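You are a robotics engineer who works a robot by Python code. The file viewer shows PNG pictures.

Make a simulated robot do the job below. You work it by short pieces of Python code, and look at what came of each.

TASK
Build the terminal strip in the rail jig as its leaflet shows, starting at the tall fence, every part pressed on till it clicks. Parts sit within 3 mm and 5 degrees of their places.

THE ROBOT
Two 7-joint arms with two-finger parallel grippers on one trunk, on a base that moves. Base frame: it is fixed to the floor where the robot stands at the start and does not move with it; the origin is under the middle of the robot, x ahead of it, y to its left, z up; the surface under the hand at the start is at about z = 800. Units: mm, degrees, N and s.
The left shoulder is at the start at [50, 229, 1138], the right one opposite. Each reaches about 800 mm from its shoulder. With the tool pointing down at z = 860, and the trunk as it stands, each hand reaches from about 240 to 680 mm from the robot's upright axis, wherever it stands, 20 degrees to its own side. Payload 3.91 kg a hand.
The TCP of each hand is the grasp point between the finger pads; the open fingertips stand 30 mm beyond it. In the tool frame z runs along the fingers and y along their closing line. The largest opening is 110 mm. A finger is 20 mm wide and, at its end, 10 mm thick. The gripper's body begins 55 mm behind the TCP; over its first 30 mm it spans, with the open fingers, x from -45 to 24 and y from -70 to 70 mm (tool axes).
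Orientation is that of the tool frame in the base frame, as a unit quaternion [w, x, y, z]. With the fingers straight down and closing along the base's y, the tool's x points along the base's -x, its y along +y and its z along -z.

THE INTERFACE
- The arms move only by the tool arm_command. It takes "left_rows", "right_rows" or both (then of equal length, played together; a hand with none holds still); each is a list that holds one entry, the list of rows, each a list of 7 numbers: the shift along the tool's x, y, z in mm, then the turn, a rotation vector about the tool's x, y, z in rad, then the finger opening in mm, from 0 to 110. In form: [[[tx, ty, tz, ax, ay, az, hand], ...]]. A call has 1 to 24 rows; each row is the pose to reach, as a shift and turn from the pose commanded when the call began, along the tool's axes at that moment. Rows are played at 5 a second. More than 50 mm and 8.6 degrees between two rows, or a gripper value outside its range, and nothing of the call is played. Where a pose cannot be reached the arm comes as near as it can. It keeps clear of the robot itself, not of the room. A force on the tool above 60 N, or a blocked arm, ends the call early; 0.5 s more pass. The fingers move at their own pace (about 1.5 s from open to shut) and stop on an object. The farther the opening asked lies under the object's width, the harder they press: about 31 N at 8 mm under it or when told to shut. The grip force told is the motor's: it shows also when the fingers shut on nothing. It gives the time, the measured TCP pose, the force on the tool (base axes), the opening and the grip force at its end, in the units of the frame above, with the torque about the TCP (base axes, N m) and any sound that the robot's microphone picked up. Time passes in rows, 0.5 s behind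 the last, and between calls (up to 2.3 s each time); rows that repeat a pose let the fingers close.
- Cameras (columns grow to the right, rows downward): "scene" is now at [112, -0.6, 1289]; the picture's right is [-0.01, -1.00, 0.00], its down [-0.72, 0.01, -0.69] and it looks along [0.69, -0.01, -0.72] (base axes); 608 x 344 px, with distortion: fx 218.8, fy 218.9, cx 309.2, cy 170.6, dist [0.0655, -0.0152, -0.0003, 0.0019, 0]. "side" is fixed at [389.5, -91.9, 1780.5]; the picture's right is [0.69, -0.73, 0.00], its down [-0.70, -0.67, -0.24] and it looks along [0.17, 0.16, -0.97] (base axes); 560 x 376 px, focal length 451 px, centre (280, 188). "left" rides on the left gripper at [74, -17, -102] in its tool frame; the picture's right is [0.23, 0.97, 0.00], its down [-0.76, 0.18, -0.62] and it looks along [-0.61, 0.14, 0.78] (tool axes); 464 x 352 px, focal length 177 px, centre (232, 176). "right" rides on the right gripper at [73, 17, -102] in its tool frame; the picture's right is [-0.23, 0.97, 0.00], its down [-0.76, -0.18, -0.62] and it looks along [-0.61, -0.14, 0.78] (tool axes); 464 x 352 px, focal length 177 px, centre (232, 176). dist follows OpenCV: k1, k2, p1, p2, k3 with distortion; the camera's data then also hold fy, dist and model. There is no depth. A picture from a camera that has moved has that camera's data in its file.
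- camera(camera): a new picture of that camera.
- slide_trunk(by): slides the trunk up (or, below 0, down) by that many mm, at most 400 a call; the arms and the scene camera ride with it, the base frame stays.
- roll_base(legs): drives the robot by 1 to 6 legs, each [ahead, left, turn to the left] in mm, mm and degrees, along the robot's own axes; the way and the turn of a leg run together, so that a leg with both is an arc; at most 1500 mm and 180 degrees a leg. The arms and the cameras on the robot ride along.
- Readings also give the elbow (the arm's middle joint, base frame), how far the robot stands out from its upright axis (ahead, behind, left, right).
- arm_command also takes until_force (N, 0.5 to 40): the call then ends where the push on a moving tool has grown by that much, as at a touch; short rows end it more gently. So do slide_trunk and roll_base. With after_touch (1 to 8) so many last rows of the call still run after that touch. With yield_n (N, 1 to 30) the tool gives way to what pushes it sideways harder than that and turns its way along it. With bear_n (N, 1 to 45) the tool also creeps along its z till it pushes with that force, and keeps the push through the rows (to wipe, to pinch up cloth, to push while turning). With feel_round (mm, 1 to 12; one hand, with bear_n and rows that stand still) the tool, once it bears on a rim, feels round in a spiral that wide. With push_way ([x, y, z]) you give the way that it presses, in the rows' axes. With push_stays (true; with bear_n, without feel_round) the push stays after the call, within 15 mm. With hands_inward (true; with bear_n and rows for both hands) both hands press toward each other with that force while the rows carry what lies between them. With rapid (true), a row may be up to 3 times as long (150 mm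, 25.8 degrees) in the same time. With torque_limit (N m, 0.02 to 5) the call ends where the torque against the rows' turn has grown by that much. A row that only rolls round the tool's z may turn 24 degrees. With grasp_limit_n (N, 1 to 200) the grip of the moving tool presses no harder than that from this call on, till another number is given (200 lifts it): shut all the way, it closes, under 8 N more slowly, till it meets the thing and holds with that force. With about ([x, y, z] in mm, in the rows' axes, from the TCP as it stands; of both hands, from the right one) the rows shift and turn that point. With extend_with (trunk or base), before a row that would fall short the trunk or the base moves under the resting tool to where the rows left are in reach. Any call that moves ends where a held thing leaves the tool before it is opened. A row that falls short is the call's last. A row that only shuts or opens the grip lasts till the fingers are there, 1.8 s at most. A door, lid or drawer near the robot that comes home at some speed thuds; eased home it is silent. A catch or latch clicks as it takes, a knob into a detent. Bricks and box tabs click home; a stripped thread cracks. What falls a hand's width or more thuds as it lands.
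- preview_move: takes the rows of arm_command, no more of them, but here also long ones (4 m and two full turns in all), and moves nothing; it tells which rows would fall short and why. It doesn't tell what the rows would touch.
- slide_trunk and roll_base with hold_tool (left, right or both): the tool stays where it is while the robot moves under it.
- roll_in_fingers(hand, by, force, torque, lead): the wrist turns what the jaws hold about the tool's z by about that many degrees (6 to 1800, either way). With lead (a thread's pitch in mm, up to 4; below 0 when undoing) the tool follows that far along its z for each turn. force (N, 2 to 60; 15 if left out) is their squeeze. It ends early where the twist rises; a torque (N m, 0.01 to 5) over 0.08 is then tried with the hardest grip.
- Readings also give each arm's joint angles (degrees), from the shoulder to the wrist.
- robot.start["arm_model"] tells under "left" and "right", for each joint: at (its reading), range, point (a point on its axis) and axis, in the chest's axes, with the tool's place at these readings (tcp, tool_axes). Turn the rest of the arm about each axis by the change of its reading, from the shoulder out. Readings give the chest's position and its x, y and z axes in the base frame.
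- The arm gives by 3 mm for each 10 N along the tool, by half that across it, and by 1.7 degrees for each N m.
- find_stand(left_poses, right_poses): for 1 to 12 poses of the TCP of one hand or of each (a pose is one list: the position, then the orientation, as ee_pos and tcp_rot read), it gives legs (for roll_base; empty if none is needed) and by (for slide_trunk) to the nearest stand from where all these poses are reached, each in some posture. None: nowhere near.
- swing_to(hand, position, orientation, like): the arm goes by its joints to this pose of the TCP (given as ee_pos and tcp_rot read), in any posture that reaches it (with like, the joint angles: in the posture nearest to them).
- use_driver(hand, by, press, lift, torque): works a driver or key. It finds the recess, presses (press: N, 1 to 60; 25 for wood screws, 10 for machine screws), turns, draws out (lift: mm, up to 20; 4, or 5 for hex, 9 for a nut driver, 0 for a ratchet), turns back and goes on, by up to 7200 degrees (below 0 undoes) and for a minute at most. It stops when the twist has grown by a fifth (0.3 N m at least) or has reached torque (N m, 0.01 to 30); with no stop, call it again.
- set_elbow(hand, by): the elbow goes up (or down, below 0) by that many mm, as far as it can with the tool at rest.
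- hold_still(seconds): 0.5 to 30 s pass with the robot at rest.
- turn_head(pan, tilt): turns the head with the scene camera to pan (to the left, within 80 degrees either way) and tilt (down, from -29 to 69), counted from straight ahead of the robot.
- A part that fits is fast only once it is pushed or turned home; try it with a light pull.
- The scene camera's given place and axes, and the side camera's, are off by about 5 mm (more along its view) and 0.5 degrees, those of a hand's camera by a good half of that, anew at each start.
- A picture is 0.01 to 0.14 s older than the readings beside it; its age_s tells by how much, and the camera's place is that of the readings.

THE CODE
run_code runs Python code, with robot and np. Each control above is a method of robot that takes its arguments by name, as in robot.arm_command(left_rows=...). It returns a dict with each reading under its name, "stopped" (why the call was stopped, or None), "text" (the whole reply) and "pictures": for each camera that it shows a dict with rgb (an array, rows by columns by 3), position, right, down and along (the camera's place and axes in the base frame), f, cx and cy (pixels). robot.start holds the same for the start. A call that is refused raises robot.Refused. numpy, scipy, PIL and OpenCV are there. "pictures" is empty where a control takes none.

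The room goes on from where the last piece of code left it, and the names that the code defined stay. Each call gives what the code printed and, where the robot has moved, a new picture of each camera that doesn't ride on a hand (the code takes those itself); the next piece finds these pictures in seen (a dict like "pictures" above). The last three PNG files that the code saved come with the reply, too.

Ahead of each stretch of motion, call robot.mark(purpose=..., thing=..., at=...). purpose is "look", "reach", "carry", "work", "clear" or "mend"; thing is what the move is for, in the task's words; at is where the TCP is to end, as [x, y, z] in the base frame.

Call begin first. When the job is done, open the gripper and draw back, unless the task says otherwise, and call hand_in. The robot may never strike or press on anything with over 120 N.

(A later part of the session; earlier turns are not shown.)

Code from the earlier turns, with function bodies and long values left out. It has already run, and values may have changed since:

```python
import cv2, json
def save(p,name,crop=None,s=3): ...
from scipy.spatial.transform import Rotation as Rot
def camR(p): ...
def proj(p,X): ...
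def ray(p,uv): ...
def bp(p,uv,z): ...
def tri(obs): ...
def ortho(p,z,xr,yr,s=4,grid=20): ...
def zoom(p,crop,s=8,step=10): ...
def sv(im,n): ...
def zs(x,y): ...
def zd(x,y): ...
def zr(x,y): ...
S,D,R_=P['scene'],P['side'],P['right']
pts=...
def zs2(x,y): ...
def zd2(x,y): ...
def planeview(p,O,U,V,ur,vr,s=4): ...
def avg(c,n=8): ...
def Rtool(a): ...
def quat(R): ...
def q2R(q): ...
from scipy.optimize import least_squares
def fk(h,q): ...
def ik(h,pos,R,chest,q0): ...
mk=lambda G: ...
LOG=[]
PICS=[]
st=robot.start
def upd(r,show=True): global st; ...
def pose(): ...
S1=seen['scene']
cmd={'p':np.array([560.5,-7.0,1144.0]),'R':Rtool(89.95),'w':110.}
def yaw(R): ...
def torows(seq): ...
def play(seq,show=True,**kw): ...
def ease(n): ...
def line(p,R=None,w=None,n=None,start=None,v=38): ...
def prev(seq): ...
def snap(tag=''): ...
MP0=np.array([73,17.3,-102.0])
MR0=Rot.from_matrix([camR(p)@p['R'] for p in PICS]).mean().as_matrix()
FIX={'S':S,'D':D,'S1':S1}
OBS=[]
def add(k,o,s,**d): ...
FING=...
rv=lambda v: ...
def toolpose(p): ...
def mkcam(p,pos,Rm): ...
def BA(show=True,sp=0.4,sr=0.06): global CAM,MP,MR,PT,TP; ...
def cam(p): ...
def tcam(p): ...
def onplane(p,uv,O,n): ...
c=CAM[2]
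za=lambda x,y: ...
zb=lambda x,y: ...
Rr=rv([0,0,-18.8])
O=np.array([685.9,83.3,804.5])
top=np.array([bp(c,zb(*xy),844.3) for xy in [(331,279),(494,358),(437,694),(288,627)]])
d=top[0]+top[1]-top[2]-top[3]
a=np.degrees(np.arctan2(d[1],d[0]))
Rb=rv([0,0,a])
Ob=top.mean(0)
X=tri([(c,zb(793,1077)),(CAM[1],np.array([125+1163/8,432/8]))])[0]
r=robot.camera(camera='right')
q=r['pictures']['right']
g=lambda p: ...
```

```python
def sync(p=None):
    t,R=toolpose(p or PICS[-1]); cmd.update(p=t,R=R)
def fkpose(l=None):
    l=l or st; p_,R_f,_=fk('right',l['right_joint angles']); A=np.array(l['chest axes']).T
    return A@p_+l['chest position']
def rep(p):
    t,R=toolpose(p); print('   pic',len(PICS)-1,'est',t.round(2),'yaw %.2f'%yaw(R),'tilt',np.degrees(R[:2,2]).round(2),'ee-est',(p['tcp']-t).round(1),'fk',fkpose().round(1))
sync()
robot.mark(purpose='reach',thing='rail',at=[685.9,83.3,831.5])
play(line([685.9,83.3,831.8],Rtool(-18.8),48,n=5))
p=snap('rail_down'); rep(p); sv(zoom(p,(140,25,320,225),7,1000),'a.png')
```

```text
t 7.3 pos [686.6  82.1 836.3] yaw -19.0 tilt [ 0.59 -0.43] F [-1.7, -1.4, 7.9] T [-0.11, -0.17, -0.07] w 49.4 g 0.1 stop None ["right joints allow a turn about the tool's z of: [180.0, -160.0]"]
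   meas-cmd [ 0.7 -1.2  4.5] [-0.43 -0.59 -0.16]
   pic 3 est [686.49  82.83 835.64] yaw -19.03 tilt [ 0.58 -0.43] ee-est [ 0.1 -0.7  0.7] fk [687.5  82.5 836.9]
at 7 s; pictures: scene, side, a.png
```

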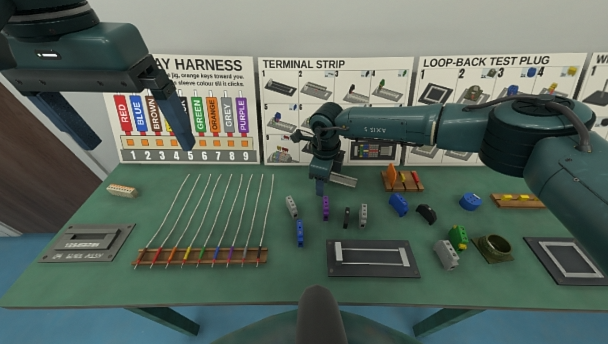

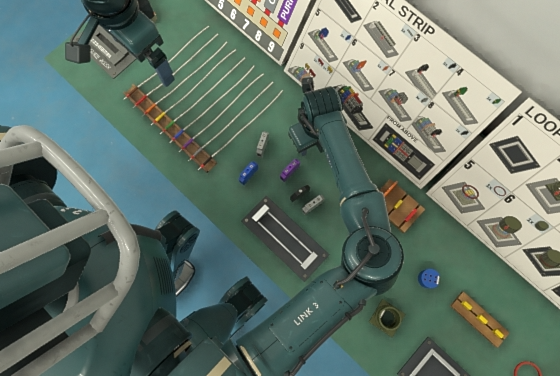

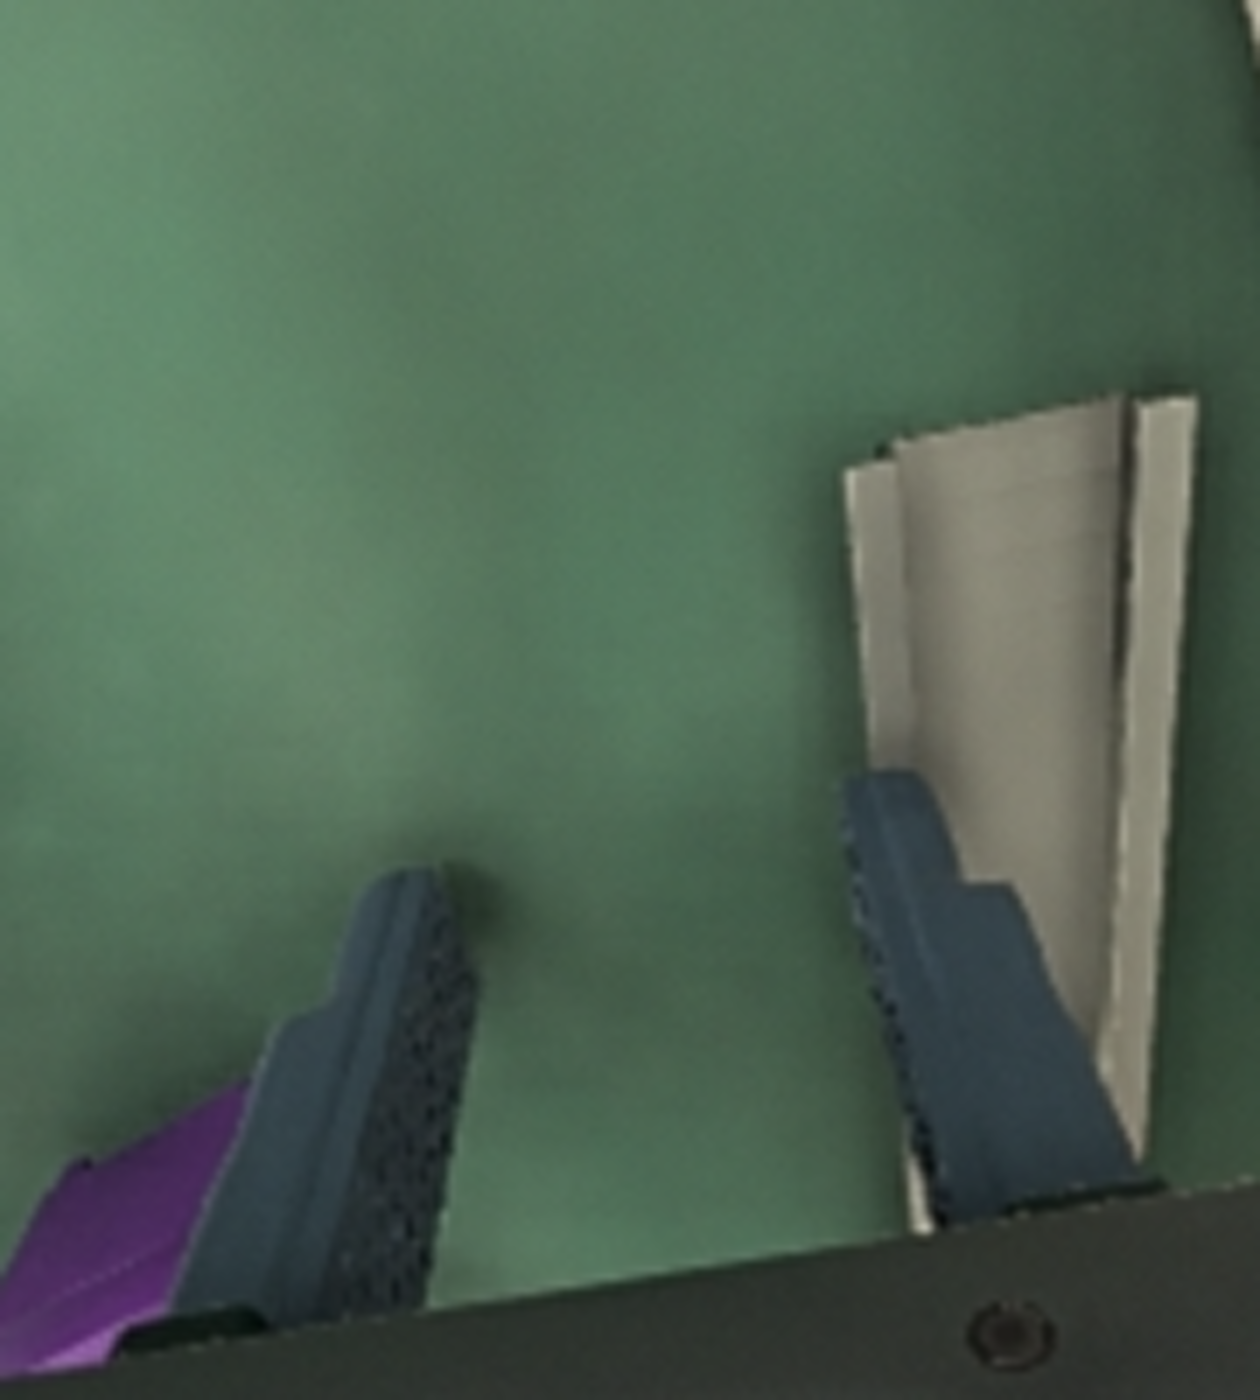

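```python
c=cam(PICS[3]); z_=lambda x,y:np.array([140+x/7,25+y/7])
A,B,C_=[bp(c,z_(*xy),804.8) for xy in [(844,470),(1199,395),(1147,1160)]]
print(A,B,C_,np.linalg.norm(A-B)); d=(B-C_)/np.linalg.norm(B-C_); rc=(A+B)/2-65*d; ra=np.degrees(np.arctan2(d[1],d[0]))-90; print(rc,ra)
sv(zoom(seen['scene'],(275,150,480,285),7,1000),'a.png'); save(PICS[3],'b.png',(0,0,464,240),3.5)
```

```text
[729.58017558 113.56886723 804.8       ] [762.28112532 101.03879189 804.8       ] [725.10994898   2.40568699 804.8       ] 35.01935040076624
[723.00830769  46.47977015 804.8       ] -20.64957425336607
at 7 s; pictures: a.png, b.png
```

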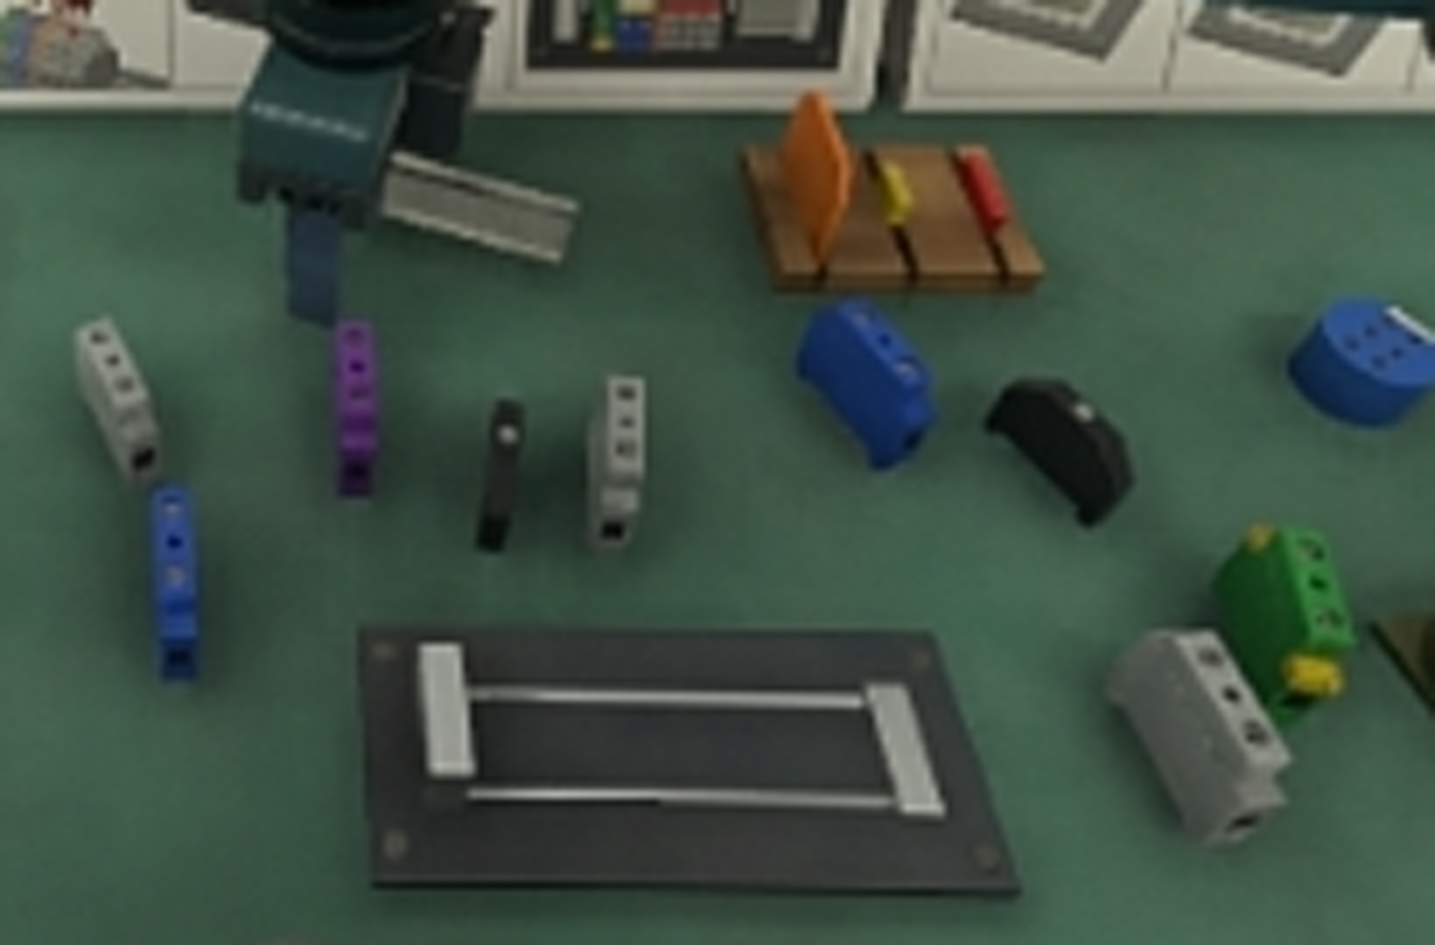

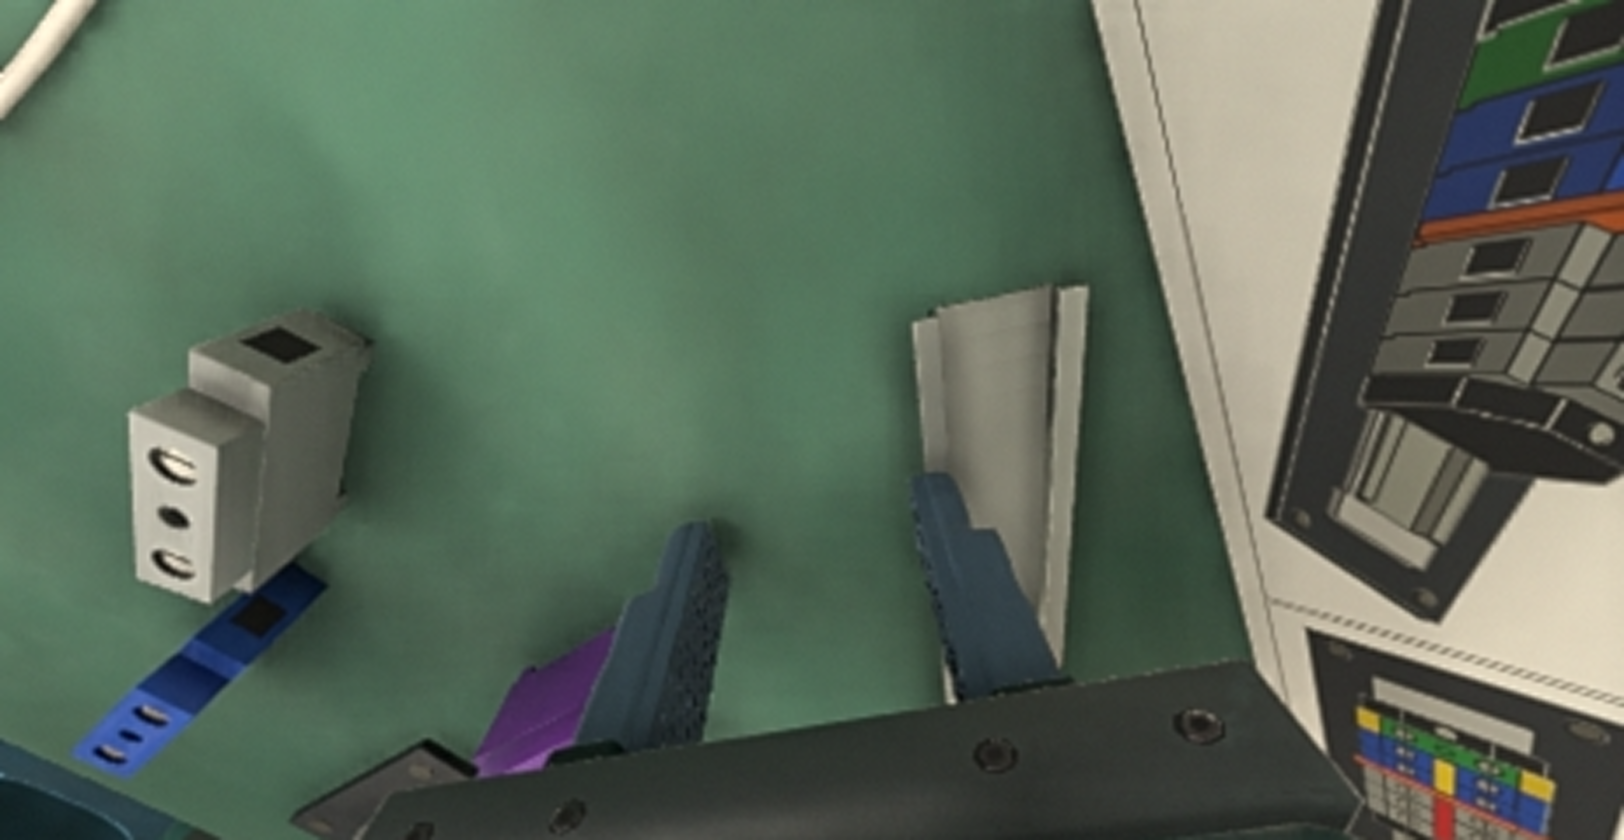

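```python
def bez(ctrl,R=None,w=None,n=None,v=30,rs=(0,1),ws=(0,1)):
    from math import comb
    C=np.array([cmd['p']]+[np.array(c,float) for c in ctrl]); m=len(C)-1; t=np.linspace(0,1,400)
    X=sum(comb(m,i)*(t**i*(1-t)**(m-i))[:,None]*C[i] for i in range(m+1)); return along(X,R,w,n,v,rs,ws)
def along(X,R=None,w=None,n=None,v=30,rs=(0,1),ws=(0,1)):
    L=np.r_[0,np.cumsum(np.linalg.norm(np.diff(X,axis=0),axis=1))]
    R0,w0=cmd['R'],cmd['w']; R=R0 if R is None else R; w=w0 if w is None else w; r_=Rot.from_matrix(R@R0.T).as_rotvec()
    n=max(n or 1,int(np.ceil(L[-1]/v)),int(np.ceil(np.degrees(np.linalg.norm(r_))/6.4/(rs[1]-rs[0]))))
    cl=lambda s,a:np.clip((s-a[0])/(a[1]-a[0]),0,1)
    return [(np.array([np.interp(s*L[-1],L,X[:,i]) for i in range(3)]),Rot.from_rotvec(r_*cl(s,rs)).as_matrix()@R0,w0+cl(s,ws)*(w-w0)) for s in ease(n)]
robot.mark(purpose='mend',thing='rail',at=[723,46.5,832])
seq=bez([[685.9,83.3,856],[692,77,850],[723,46.5,846]],Rtool(-20.7),50,n=7); prev(seq); play(seq)
p=snap('rail_hover2'); rep(p); sv(zoom(p,(140,25,320,225),7,1000),'a.png')
```

```text
every row is in reach
t 9.1 pos [722.6  46.1 845.9] yaw -20.9 tilt [ 0.35 -0.31] F [0.5, 0.0, 0.3] T [0.01, 0.02, 0.0] w 49.6 g 0.1 stop None ["right joints allow a turn about the tool's z of: [190.0, -150.0]"]
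   meas-cmd [-0.4 -0.4 -0.1] [-0.31 -0.35 -0.24]
   pic 4 est [722.68  45.7  845.76] yaw -20.96 tilt [ 0.36 -0.35] ee-est [-0.1  0.4  0.1] fk [722.2  44.9 845.5]
at 9 s; pictures: scene, side, a.png
```

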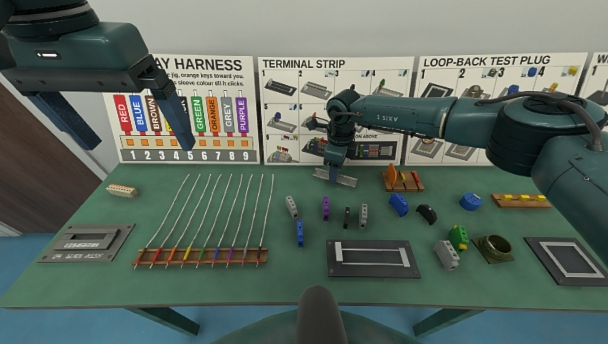

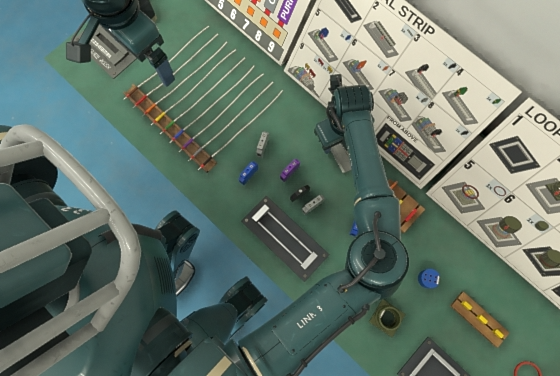

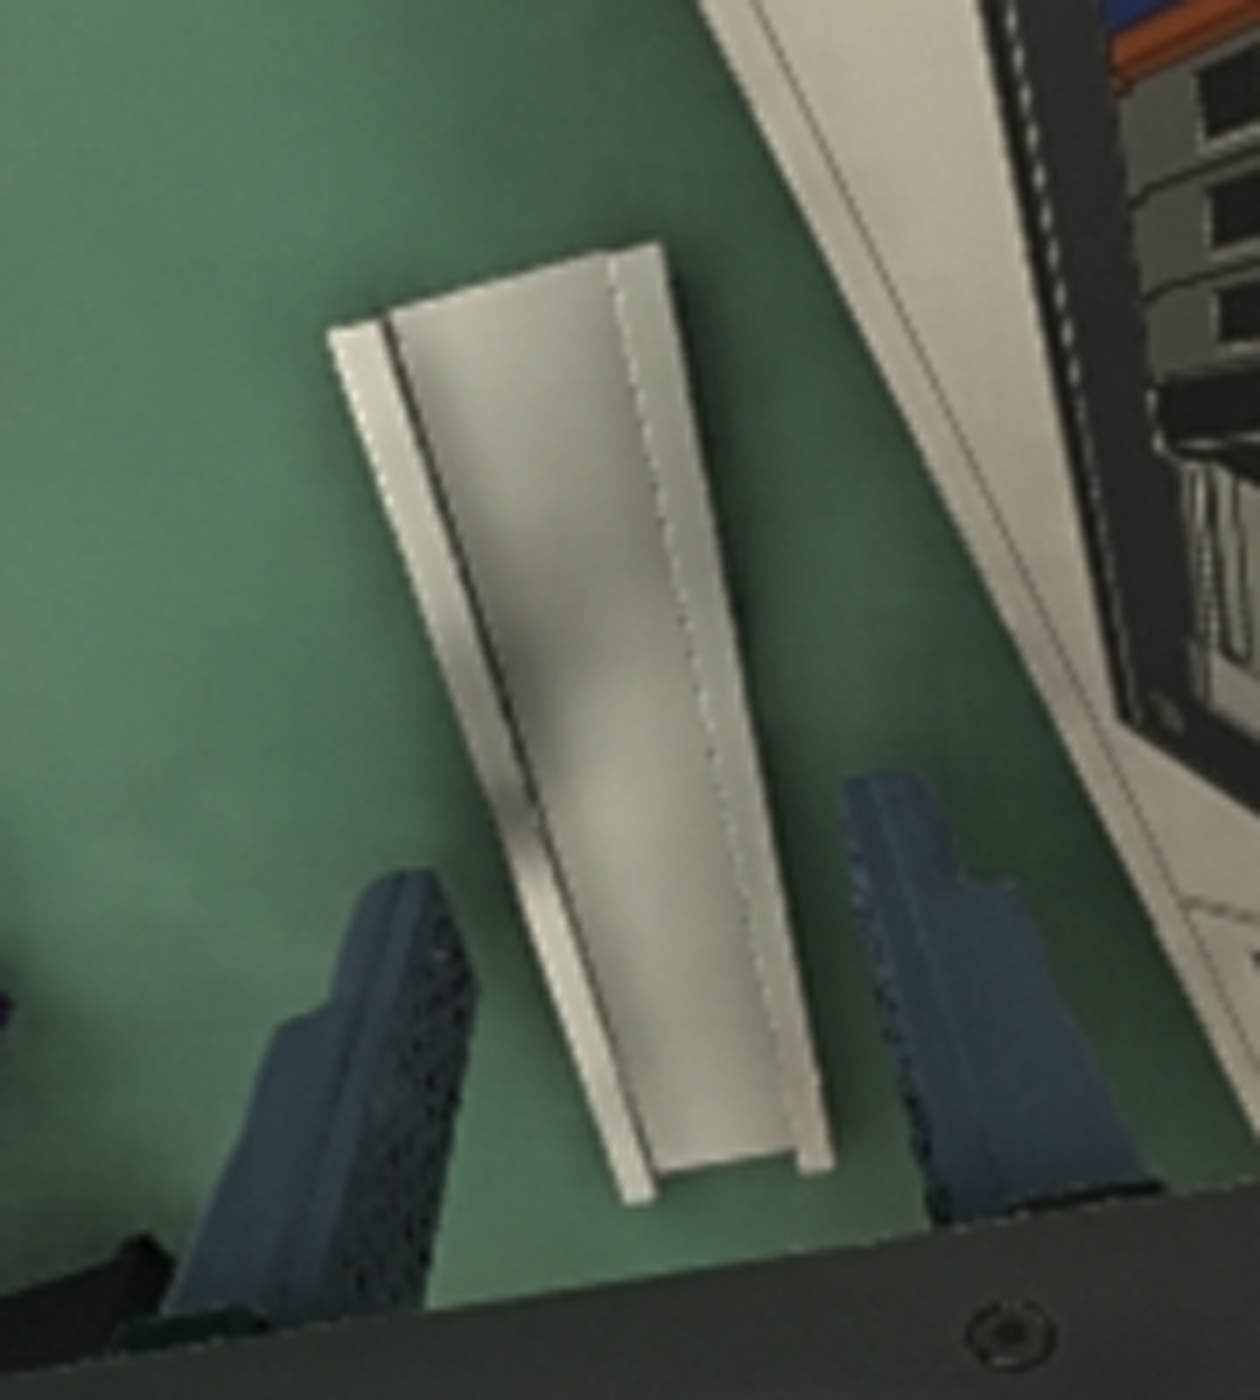

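```python
# undo the earlier re-basing of the tracked command pose
t2,R2=toolpose(PICS[2]); c2=PICS[2]['cmd']; dR=c2['R']@R2.T
cmd.update(p=c2['p']+dR@(cmd['p']-t2),R=dR@cmd['R']); print(cmd['p'],yaw(cmd['R']),np.degrees(cmd['R'][:2,2]))
from scipy.ndimage import map_coordinates, gaussian_filter1d
def inpoly(poly,x,y):
    poly=np.array(poly,float); r=np.zeros(x.shape,bool)
    for (x1,y1),(x2,y2) in zip(poly,np.roll(poly,-1,0)):
        if y1!=y2: r^=((y1>y)!=(y2>y))&(x<(x2-x1)*(y-y1)/(y2-y1)+x1)
    return r
# prism: (polygon in x,z ; y0 ; y1)
def hits(pr,o,X):
    poly,y0,y1=pr; poly=np.array(poly,float); d=X-o; L=np.linalg.norm(d,axis=1); tm=1-0.25/L; h=np.zeros(len(X),bool)
    with np.errstate(all='ignore'):
        for y in (y0,y1):
            t=(y-o[1])/d[:,1]; Q=o+d*t[:,None]; h|=(t>0)&(t<tm)&inpoly(poly,Q[:,0],Q[:,2])
        for a,b in zip(poly,np.roll(poly,-1,0)):
            e=b-a; n=np.array([e[1],-e[0]]); t=((a-o[[0,2]])@n)/(d[:,[0,2]]@n); Q=o+d*t[:,None]; s=(Q[:,[0,2]]-a)@e/(e@e)
            h|=(t>0)&(t<tm)&(s>=0)&(s<=1)&(Q[:,1]>y0)&(Q[:,1]<y1)
    return h
def box(x0,x1,y0,y1,z0,z1): return ([(x0,z0),(x1,z0),(x1,z1),(x0,z1)],y0,y1)
def sym(h): return list(h)+[(-x,z) for x,z in h[::-1]]
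def edges(M):
    E=[]
    for poly,y0,y1 in M:
        for (x,z),(x2,z2) in zip(poly,list(poly[1:])+[poly[0]]):
            E+=[((x,y0,z),(x2,y0,z2)),((x,y1,z),(x2,y1,z2)),((x,y0,z),(x,y1,z))]
    return np.array(E,float)
def samp(M,step=1.0,end=1.0):
    E=edges(M); I=[];T=[]
    for i,(a,b) in enumerate(E):
        L=np.linalg.norm(b-a)
        if L>2*end+.2:
            for s in np.linspace(end,L-end,max(2,int((L-2*end)/step))): I.append(i);T.append(s/L)
    return np.array(I),np.array(T)
def spts(M,I,T):
    E=edges(M)[I]; d=E[:,1]-E[:,0]; return E[:,0]+d*T[:,None],d/np.linalg.norm(d,axis=1)[:,None]
def fingers(w,m=1.2):
    h=w/2; return [box(-10-m,10+m,h-m,h+10+m,-60,30+m),box(-10-m,10+m,-h-10-m,-h+m,-60,30+m),box(-10-m,10+m,h,h+17,-60,12),box(-10-m,10+m,-h-17,-h,-60,12)]
def visible(c,X,objs,m=1.2):
    v=np.ones(len(X),bool); uv=proj(c,X); H,W=c['rgb'].shape[:2]
    v&=(uv[:,0]>3)&(uv[:,0]<W-3)&(uv[:,1]>3)&(uv[:,1]<H-3)&((X-c['position'])@c['along']>10)
    if 'w' in c:
        Rt=camR(c).T@MR; objs=objs+[(fingers(c['w'],m),c['position']-Rt@MP,Rt)]; v&=(uv[:,1]<225-(uv[:,0]-110)*0.16)|(uv[:,0]<85)
    for M,t,R in objs:
        for pr in M: v&=~hits(pr,(c['position']-t)@R,(X-t)@R)
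    return v
def findedge(c,X,Dv,rng=2.0,thr=4):
    uv=proj(c,X); tg=proj(c,X+.1*Dv)-uv; tg/=np.linalg.norm(tg,axis=1)[:,None]; n=np.c_[-tg[:,1],tg[:,0]]
    s=np.arange(-rng-1,rng+1.01,.125); im=c['rgb'].astype(float); pr=0
    for k in(-.7,0,.7):
        Q=uv[:,None]+s[None,:,None]*n[:,None]+k*tg[:,None]-.5
        pr=pr+np.stack([map_coordinates(im[...,i],[Q[...,1],Q[...,0]],order=3,mode='nearest') for i in range(3)],-1)/3
    g=np.linalg.norm(gaussian_filter1d(pr,3,axis=1,order=1),axis=2)*8
    pk=(g>=np.roll(g,1,1))&(g>=np.roll(g,-1,1))&(abs(s)<=rng); sc=np.where(pk,g*np.exp(-.5*(s/(.7*rng))**2),0); j=sc.argmax(1); gm=np.where(sc.max(1)>0,g[np.arange(len(j)),j],0)
    return uv+s[j][:,None]*n,n,np.clip((gm-thr)/15,0,1)
def gfit(cams,build,x0,sig,occ=[],rngs=(3,2,1.3,1),step=1.0,quiet=False):
    # build(x) -> list of (model,t,R)
    x0=np.array(x0,float); x=x0.copy(); sig=np.array(sig,float); IT=[samp(M,step) for M,_,_ in build(x)]
    def allp(x):
        o=build(x); q=[spts(M,*it) for (M,_,_),it in zip(o,IT)]
        return np.vstack([a@R.T+t for (a,_),(_,t,R) in zip(q,o)]),np.vstack([b@R.T for (_,b),(_,t,R) in zip(q,o)]),o
    for rng in rngs:
        X,Dv,o=allp(x); ob=[]
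        for c in cams:
            v=visible(c,X,o+occ); ob.append((c,v,*findedge(c,X[v],Dv[v],rng)))
        def f(x):
            X=allp(x)[0]; return np.concatenate([((proj(c,X[v])-u)*n).sum(1)*w/0.5 for c,v,u,n,w in ob])
        for it in range(4):
            wt=1/np.sqrt(1+(f(x)/(rng*.6))**2); s=least_squares(lambda x:np.r_[f(x)*wt,(x-x0)/sig],x,x_scale=sig,max_nfev=8); x=s.x
    if not quiet: print('   fit n',len(wt),'med px %.2f'%np.median(abs(f(x))*.5),'sd',np.sqrt(np.diag(np.linalg.inv(s.jac.T@s.jac))).round(2))
    return x
def P6(x): return np.array(x[:3]),rv([x[3],x[4],0])@rv([0,0,x[5]])
def overlay(c,objs,crop=None,s=7,occ=[],mar=18):
    U=[]
    for M,t,R in objs:
        X=spts(M,*samp(M,1.0,0.0))[0]@R.T+t; U.append(proj(c,X[visible(c,X,objs+occ,0)]))
    if crop is None:
        a=np.vstack(U); H,W=c['rgb'].shape[:2]; crop=(max(0,int(a[:,0].min()-mar)),max(0,int(a[:,1].min()-mar)),min(W,int(a[:,0].max()+mar)),min(H,int(a[:,1].max()+mar)))
    im=zoom(c,crop,s,10000)
    for i,u in enumerate(U):
        for q in (u-crop[:2])*s: cv2.circle(im,(int(q[0]),int(q[1])),1,[(255,0,0),(0,255,255),(255,0,255),(255,255,0)][i%4],-1)
    return im
RAIL=[(sym([(12.3,-6.3),(12.3,0),(17.5,0),(17.5,-1.2),(13.5,-1.2),(13.5,-7.5)]),-65,65)]
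c=cam(PICS[4])
x=gfit([c],lambda x:[(RAIL,*P6(x))],[723,46.5,804.8,0,0,-20.7],[5,5,3,.05,.05,5]); print(x.round(2))
sv(overlay(c,[(RAIL,*P6(x))],s=6),'a.png'); xr=x
x=gfit([cam(PICS[2])],lambda x:[(RAIL,*P6(x))],[686,83.3,804.8,0,0,-18.8],[5,5,3,.05,.05,5]); print(x.round(2))
```

```text
[723.26997809  43.46165287 846.27802446] -21.140676885139847 [ 0.23771267 -0.30396941]
   fit n 873 med px 0.13 sd [0.03 0.04 0.14 0.05 0.05 0.03]
[ 7.2189e+02  4.6310e+01  8.0399e+02 -2.0000e-02 -1.0000e-02 -2.1010e+01]
   fit n 873 med px 0.10 sd [0.04 0.05 0.18 0.05 0.05 0.03]
[ 6.8549e+02  8.3020e+01  8.0378e+02 -2.0000e-02 -1.0000e-02 -1.8770e+01]
at 9 s; pictures: a.png
```

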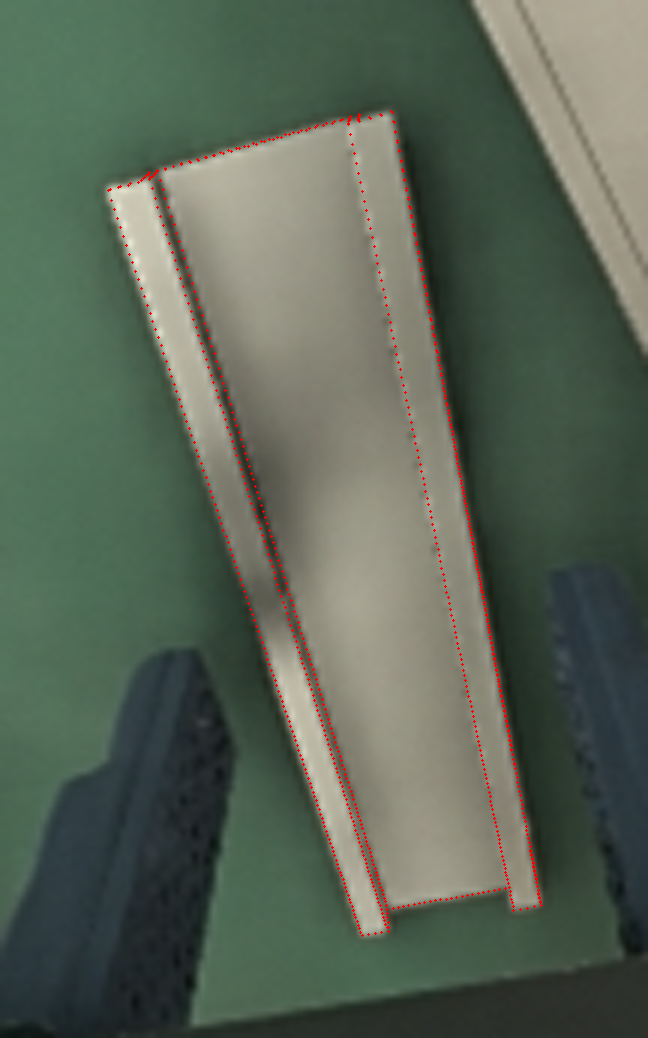

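```python
np.set_printoptions(suppress=True)
FING=[(a-[0,0,2],b) for a,b in FING]; BA(False)
def sync(p=None,kp=0.6,kr=0.4):
    t,R=toolpose(p or PICS[-1]); cmd['p']=cmd['p']+kp*(t-cmd['p']); cmd['R']=Rot.from_rotvec(kr*Rot.from_matrix(R@cmd['R'].T).as_rotvec()).as_matrix()@cmd['R']
sync(kp=1,kr=.5)
robot.mark(purpose='reach',thing='rail',at=[721.9,46.3,832])
seq=line([721.9,46.3,832],Rtool(-21.0),46,n=3); seq.append((seq[-1][0],seq[-1][1],22))
play(seq)
p=snap('rail_grip'); rep(p); c=cam(p)
x=gfit([c],lambda x:[(RAIL,*P6(x))],[722,46.3,806,0,0,-21],[5,5,3,2,2,5]); print(x.round(2))
sv(overlay(c,[(RAIL,*P6(x))],s=6,mar=30),'a.png')
```

```text
rms 0.53 mount [ 5.51  0.78 -4.96 -0.09  0.13  0.12] sd [0.53 0.37 0.58 0.14 0.09 0.1 ] fing [ 0.1 -0.3  0.4  1.4 -0.3 -0.3 -0.2 -0.2 -0.3  0.4 -0.1 -0.6  0.5  0.8]
t 10.8 pos [723.2  45.3 832.6] yaw -20.9 tilt [-0.22  0.12] F [0.8, 0.2, 1.2] T [-0.02, -0.02, 0.03] w 34.1 g 31.0 stop None ["right joints allow a turn about the tool's z of: [190.0, -150.0]"]
   meas-cmd [ 1.3 -1.   0.6] [0.12 0.22 0.13]
   pic 5 est [722.53  45.72 832.52] yaw -20.90 tilt [-0.19  0.1 ] ee-est [ 0.7 -0.4  0.1] fk [721.8  45.2 832.2]
   fit n 765 med px 0.24 sd [0.05 0.04 0.18 0.27 0.45 0.04]
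[722.46  45.95 806.12   3.13   8.51 -21.  ]
at 11 s; pictures: scene, side, a.png
```

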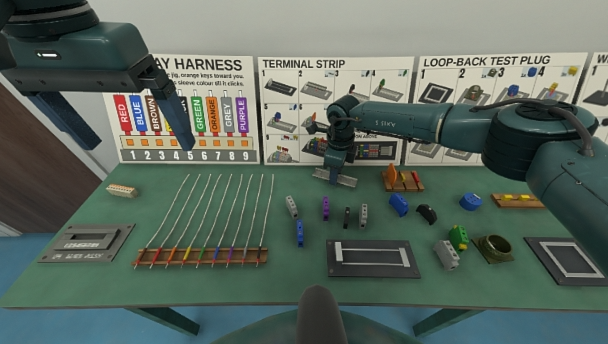

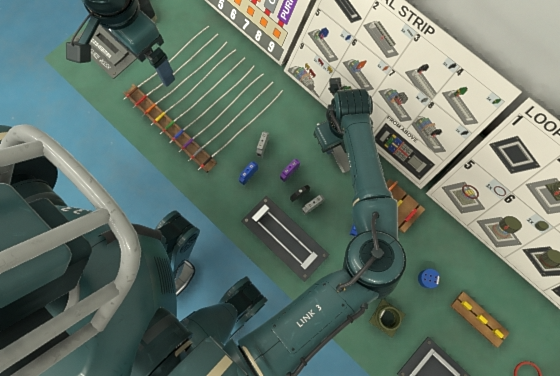

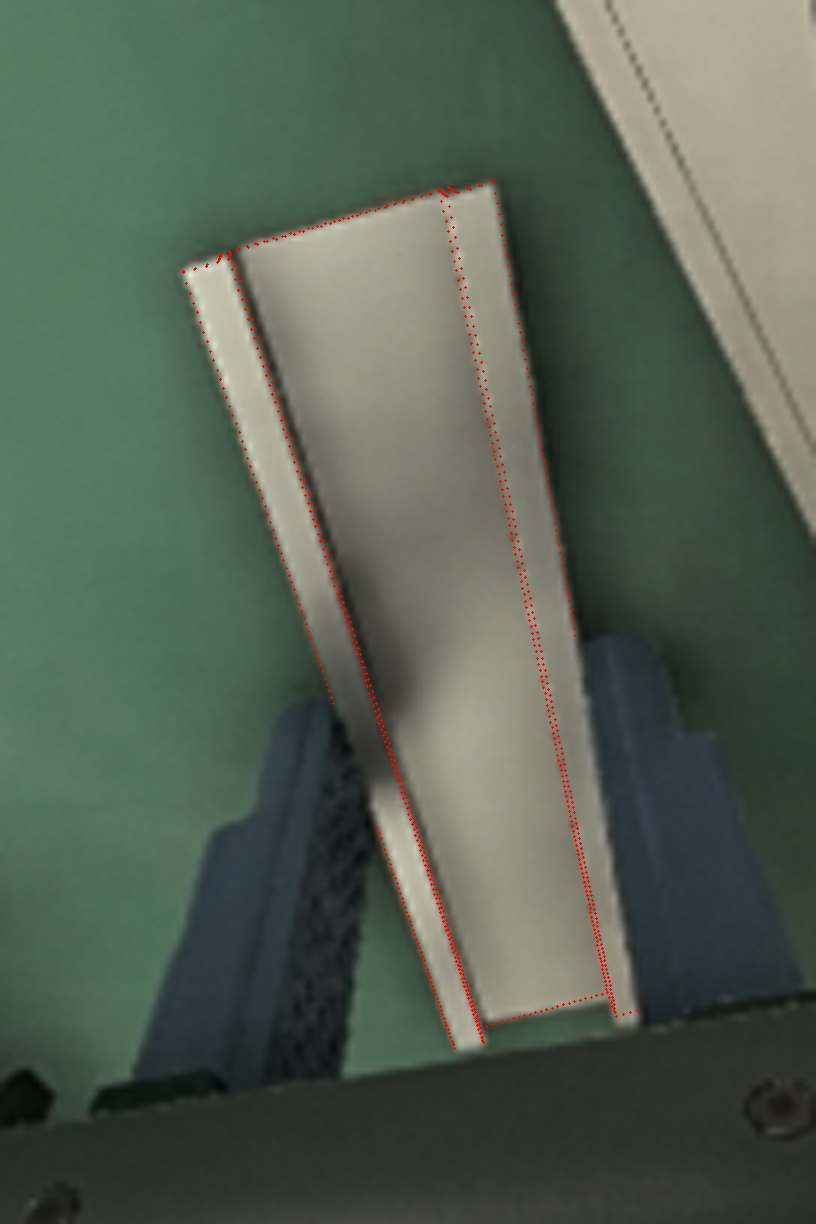

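```python
x=gfit([c],lambda x:[(RAIL,*P6(x))],[722.4,46,806,0,0,-21],[5,5,3,.05,.05,5],rngs=(2,1.3,1)); print(x.round(2))
def arch(p,h,R=None,w=None,n=None,v=30,up=0,down=0,rs=(.15,.9),ws=(.15,.9),r=35):
    # straight up, rounded corner, across at height h, rounded corner, straight down
    p0=cmd['p'].copy(); p=np.array(p,float); d=p-p0; d[2]=0; L=np.linalg.norm(d); d/=L; Z=np.array([0,0,1.])
    a=np.array([p0[0],p0[1],h]); b=np.array([p[0],p[1],h]); t=np.linspace(0,1,60)[:,None]; rr=min(r,L/2)
    q=lambda A,B,C:(1-t)**2*A+2*t*(1-t)*B+t*t*C
    X=np.vstack([[p0],q(p0+Z*max(up,1e-3),a,a+d*rr),q(b-d*rr*.999,b,p+Z*max(down,1e-3)),[p]])
    return along(X,R,w,n,v,rs,ws)
sync()
robot.mark(purpose='carry',thing='rail',at=[489,-13,838])
seq=arch([489.1,-13.4,876],905,Rtool(0),up=25,v=26); prev(seq); play(seq)
p=snap('rail_over_jig'); rep(p); sv(zoom(p,(150,20,310,220),7,1000),'a.png')
```

```text
fit n 690 med px 0.13 sd [0.04 0.04 0.14 0.05 0.05 0.03]
[722.37  46.05 806.66  -0.02  -0.01 -20.93]
every row is in reach
t 13.8 pos [489.4 -13.8 876.4] yaw 0.2 tilt [0. 0.] F [-0.9, 0.1, -0.8] T [0.0, 0.0, -0.01] w 34.1 g 30.9 stop None ["right joints allow a turn about the tool's z of: [180.0, -170.0]"]
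   meas-cmd [ 0.3 -0.4  0.4] [0.   0.   0.16]
   pic 6 est [489.56 -13.28 876.45] yaw 0.19 tilt [-0.01  0.  ] ee-est [-0.2 -0.5 -0. ] fk [488.  -14.1 875.7]
at 14 s; pictures: scene, side, a.png
```

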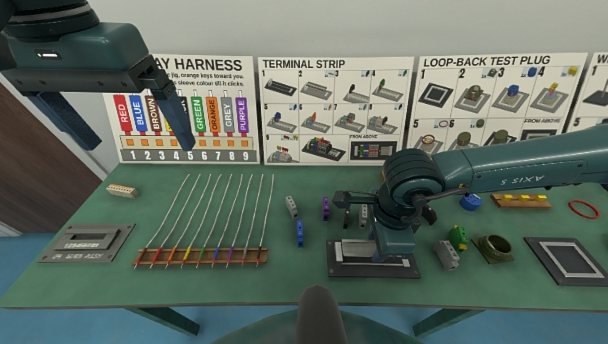

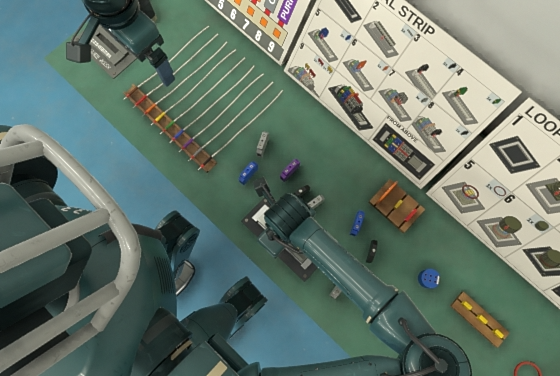

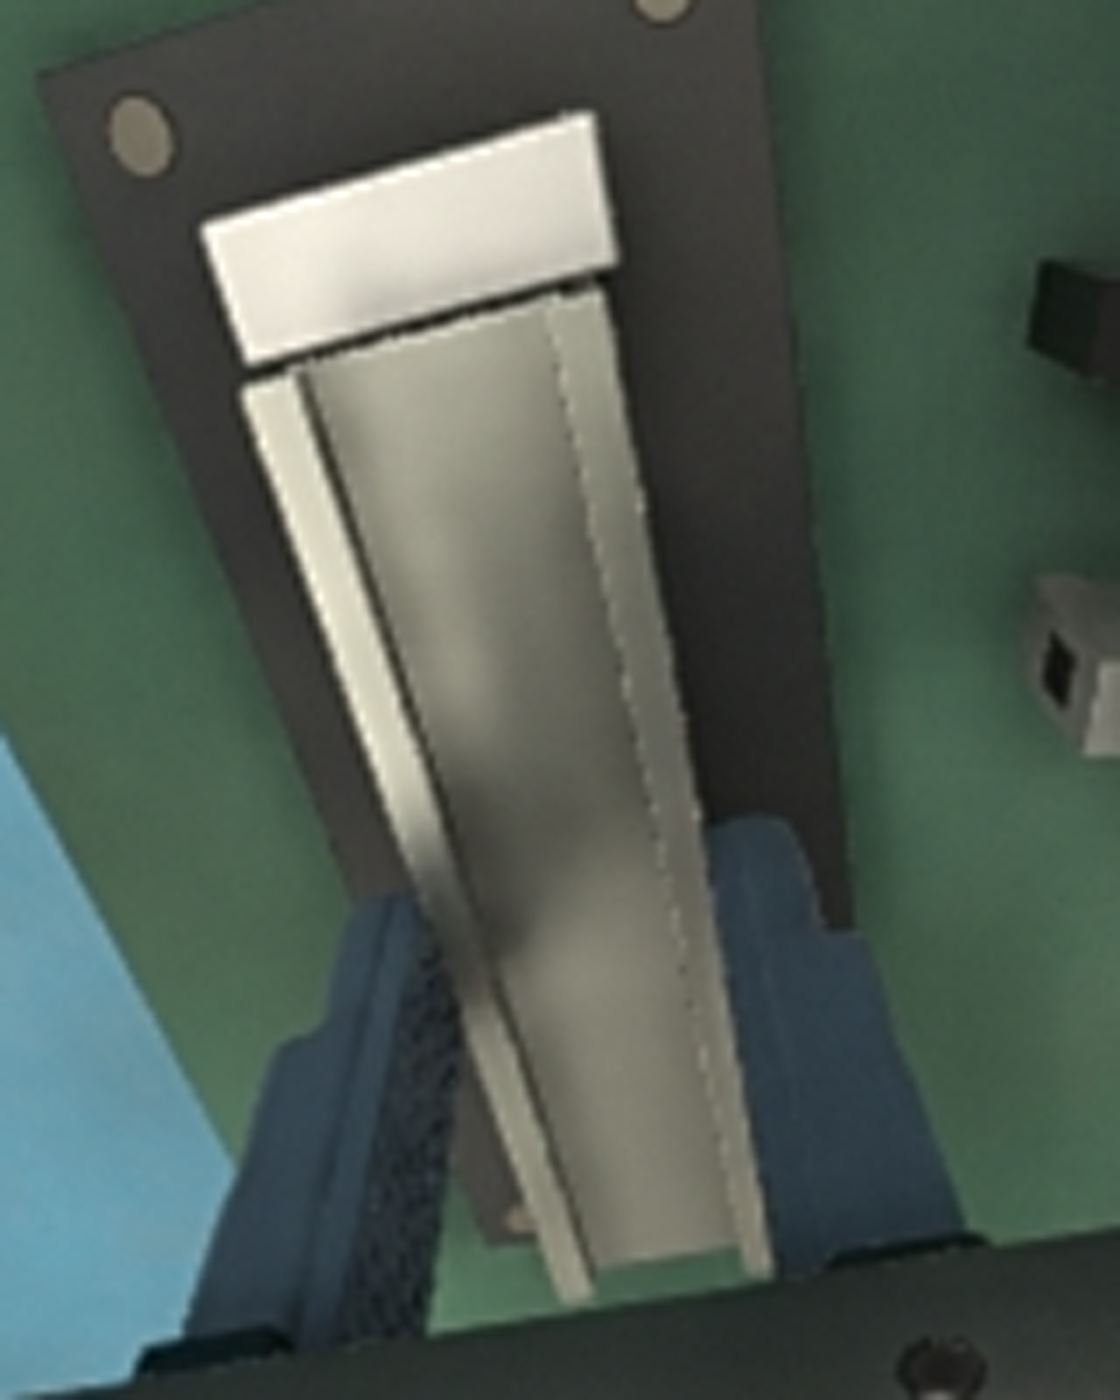

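```python
add(6,(150,20),7,scrNL=(141,135),scrFL=(662,-12),tallFL=(595,110),tallNR=(247,367),scrNR=(525,1220))
add(3,(0,0),3.5,grey1=(173,517),blue1=(130,735),scrFL=(421,771))
BA()
def jigm(L=95,W=40,f0=65.5,f1=77.5,fw=20.5,h=28,h2=5,r0=14,r1=17,rh=3):
    return [box(-W,W,-L,L,-5,0),box(-fw,fw,f0,f1,0,h),box(-fw,fw,-f1,-f0,0,h2),box(r0,r1,-f0,f0,0,rh),box(-r1,-r0,-f0,f0,0,rh)]
c=CAM[6]; t,R=TP[6]
xr=gfit([c],lambda x:[(RAIL,*P6(x))],[t[0],t[1],t[2]-26,0,0,yaw(R)],[5,5,3,.3,.1,5],rngs=(2,1.3,1)); print('rail',xr.round(2),'in tool',((xr[:3]-t)@R).round(2))
bj=lambda x:[(jigm(*x[4:]),*P6([x[0],x[1],x[2],0,0,x[3]]))]
xj=gfit([CAM[6],CAM[1],CAM[0],CAM[2]],bj,[489.1,-13.1,804.5,0,95,40,65.5,77.5,20.5,28,5,14,17,3],[3,3,3,1,2,2,2,2,2,2,2,1,1,1],occ=[(RAIL,*P6(xr))],rngs=(2,1.3,1),step=1.5); print(xj.round(2))
sv(overlay(c,bj(xj)+[(RAIL,*P6(xr))],s=6,mar=10),'a.png'); sv(overlay(CAM[1],bj(xj),s=10,mar=8),'b.png')
save(PICS[6],'c.png',(0,0,464,240),3.5)
```

```text
rms 0.56 mount [ 5.31  0.92 -5.11 -0.17  0.18  0.14] sd [0.49 0.35 0.56 0.11 0.08 0.09] fing [ 0.1 -0.3  0.3  1.4 -0.4 -0.3 -0.2 -0.2 -0.3  0.5 -0.1 -0.6  0.5  0.8]
[ 0.49  1.05 -1.37  0.25 -0.05  0.07  9.82  3.17 -3.41 -0.43  0.24  0.47]
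0 true-ee [0.08 0.54 0.72] true-cam [ 0.03 -0.94  0.08]
1 true-ee [ 0.31  0.54 -0.7 ] true-cam [-1.07 -0.18  0.05]
2 true-ee [-0.03  0.44 -0.45] true-cam [ 0.28 -0.49  0.03]
3 true-ee [-0.15  0.77 -0.35] true-cam [ 0.12 -0.69  0.95]
6 true-ee [ 0.3   0.54 -0.06] true-cam [-0.04 -0.53 -0.14]
black1 [582.2  28.8 836.9] [0.7 0.5 1.7]
black2 [ 593.6 -168.1  837.9] [0.8 0.7 1.5]
blue1 [535.2 141.5 845.8] [0.5 0.4 0.7]
blue2 [ 616.  -105.8  846.7] [0.8 0.6 1.7]
green [ 526.1 -207.9  846.7] [0.7 0.7 1.4]
grey1 [605.1 165.3 845.8] [0.5 0.4 0.7]
grey2 [581.2 -10.  845.8] [0.7 0.5 1.4]
grey3 [ 490.6 -167.1  845.9] [0.6 0.6 1.3]
lowFR [508.7 -91.4 809.6] [0.6 0.5 1.4]
lowNL [468.6 -78.4 808.4] [0.6 0.5 1.3]
purple [603.2  80.  845.8] [0.5 0.4 0.8]
railFL [723.5 139.1 805.5] [0.4 0.4 1.3]
railFR [681.5  15.7 805.6] [0.4 0.5 0.9]
railNL [690.  150.5 805.6] [0.5 0.4 1. ]
railNR [648.   27.2 806.1] [0.4 0.5 0.9]
scrFL [518.5  73.5 805.3] [0.4 0.4 0.7]
scrFR [ 518.6 -100.2  806. ] [0.6 0.5 1.4]
scrNL [458.5  74.1 805.5] [0.5 0.4 0.8]
scrNR [ 458.7 -100.6  806.1] [0.5 0.5 0.9]
tallFL [509.   64.9 833.1] [0.4 0.4 1.2]
tallNR [468.3  52.1 831.7] [0.4 0.4 0.9]
   fit n 693 med px 0.18 sd [0.03 0.04 0.16 0.13 0.1  0.04]
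rail [489.6  -12.69 850.55  -0.16  -0.07   0.2 ] in tool [ 0.56 -0.09 25.79]
   fit n 1985 med px 0.13 sd [0.04 0.05 0.09 0.03 0.06 0.04 0.08 0.05 0.08 0.4  0.69 0.15 0.11 0.25]
[488.77 -13.3  804.79   0.04  94.79  40.23  65.81  78.17  19.92  28.14
   4.19  12.96  16.92   2.13]
at 14 s; pictures: a.png, b.png, c.png
```

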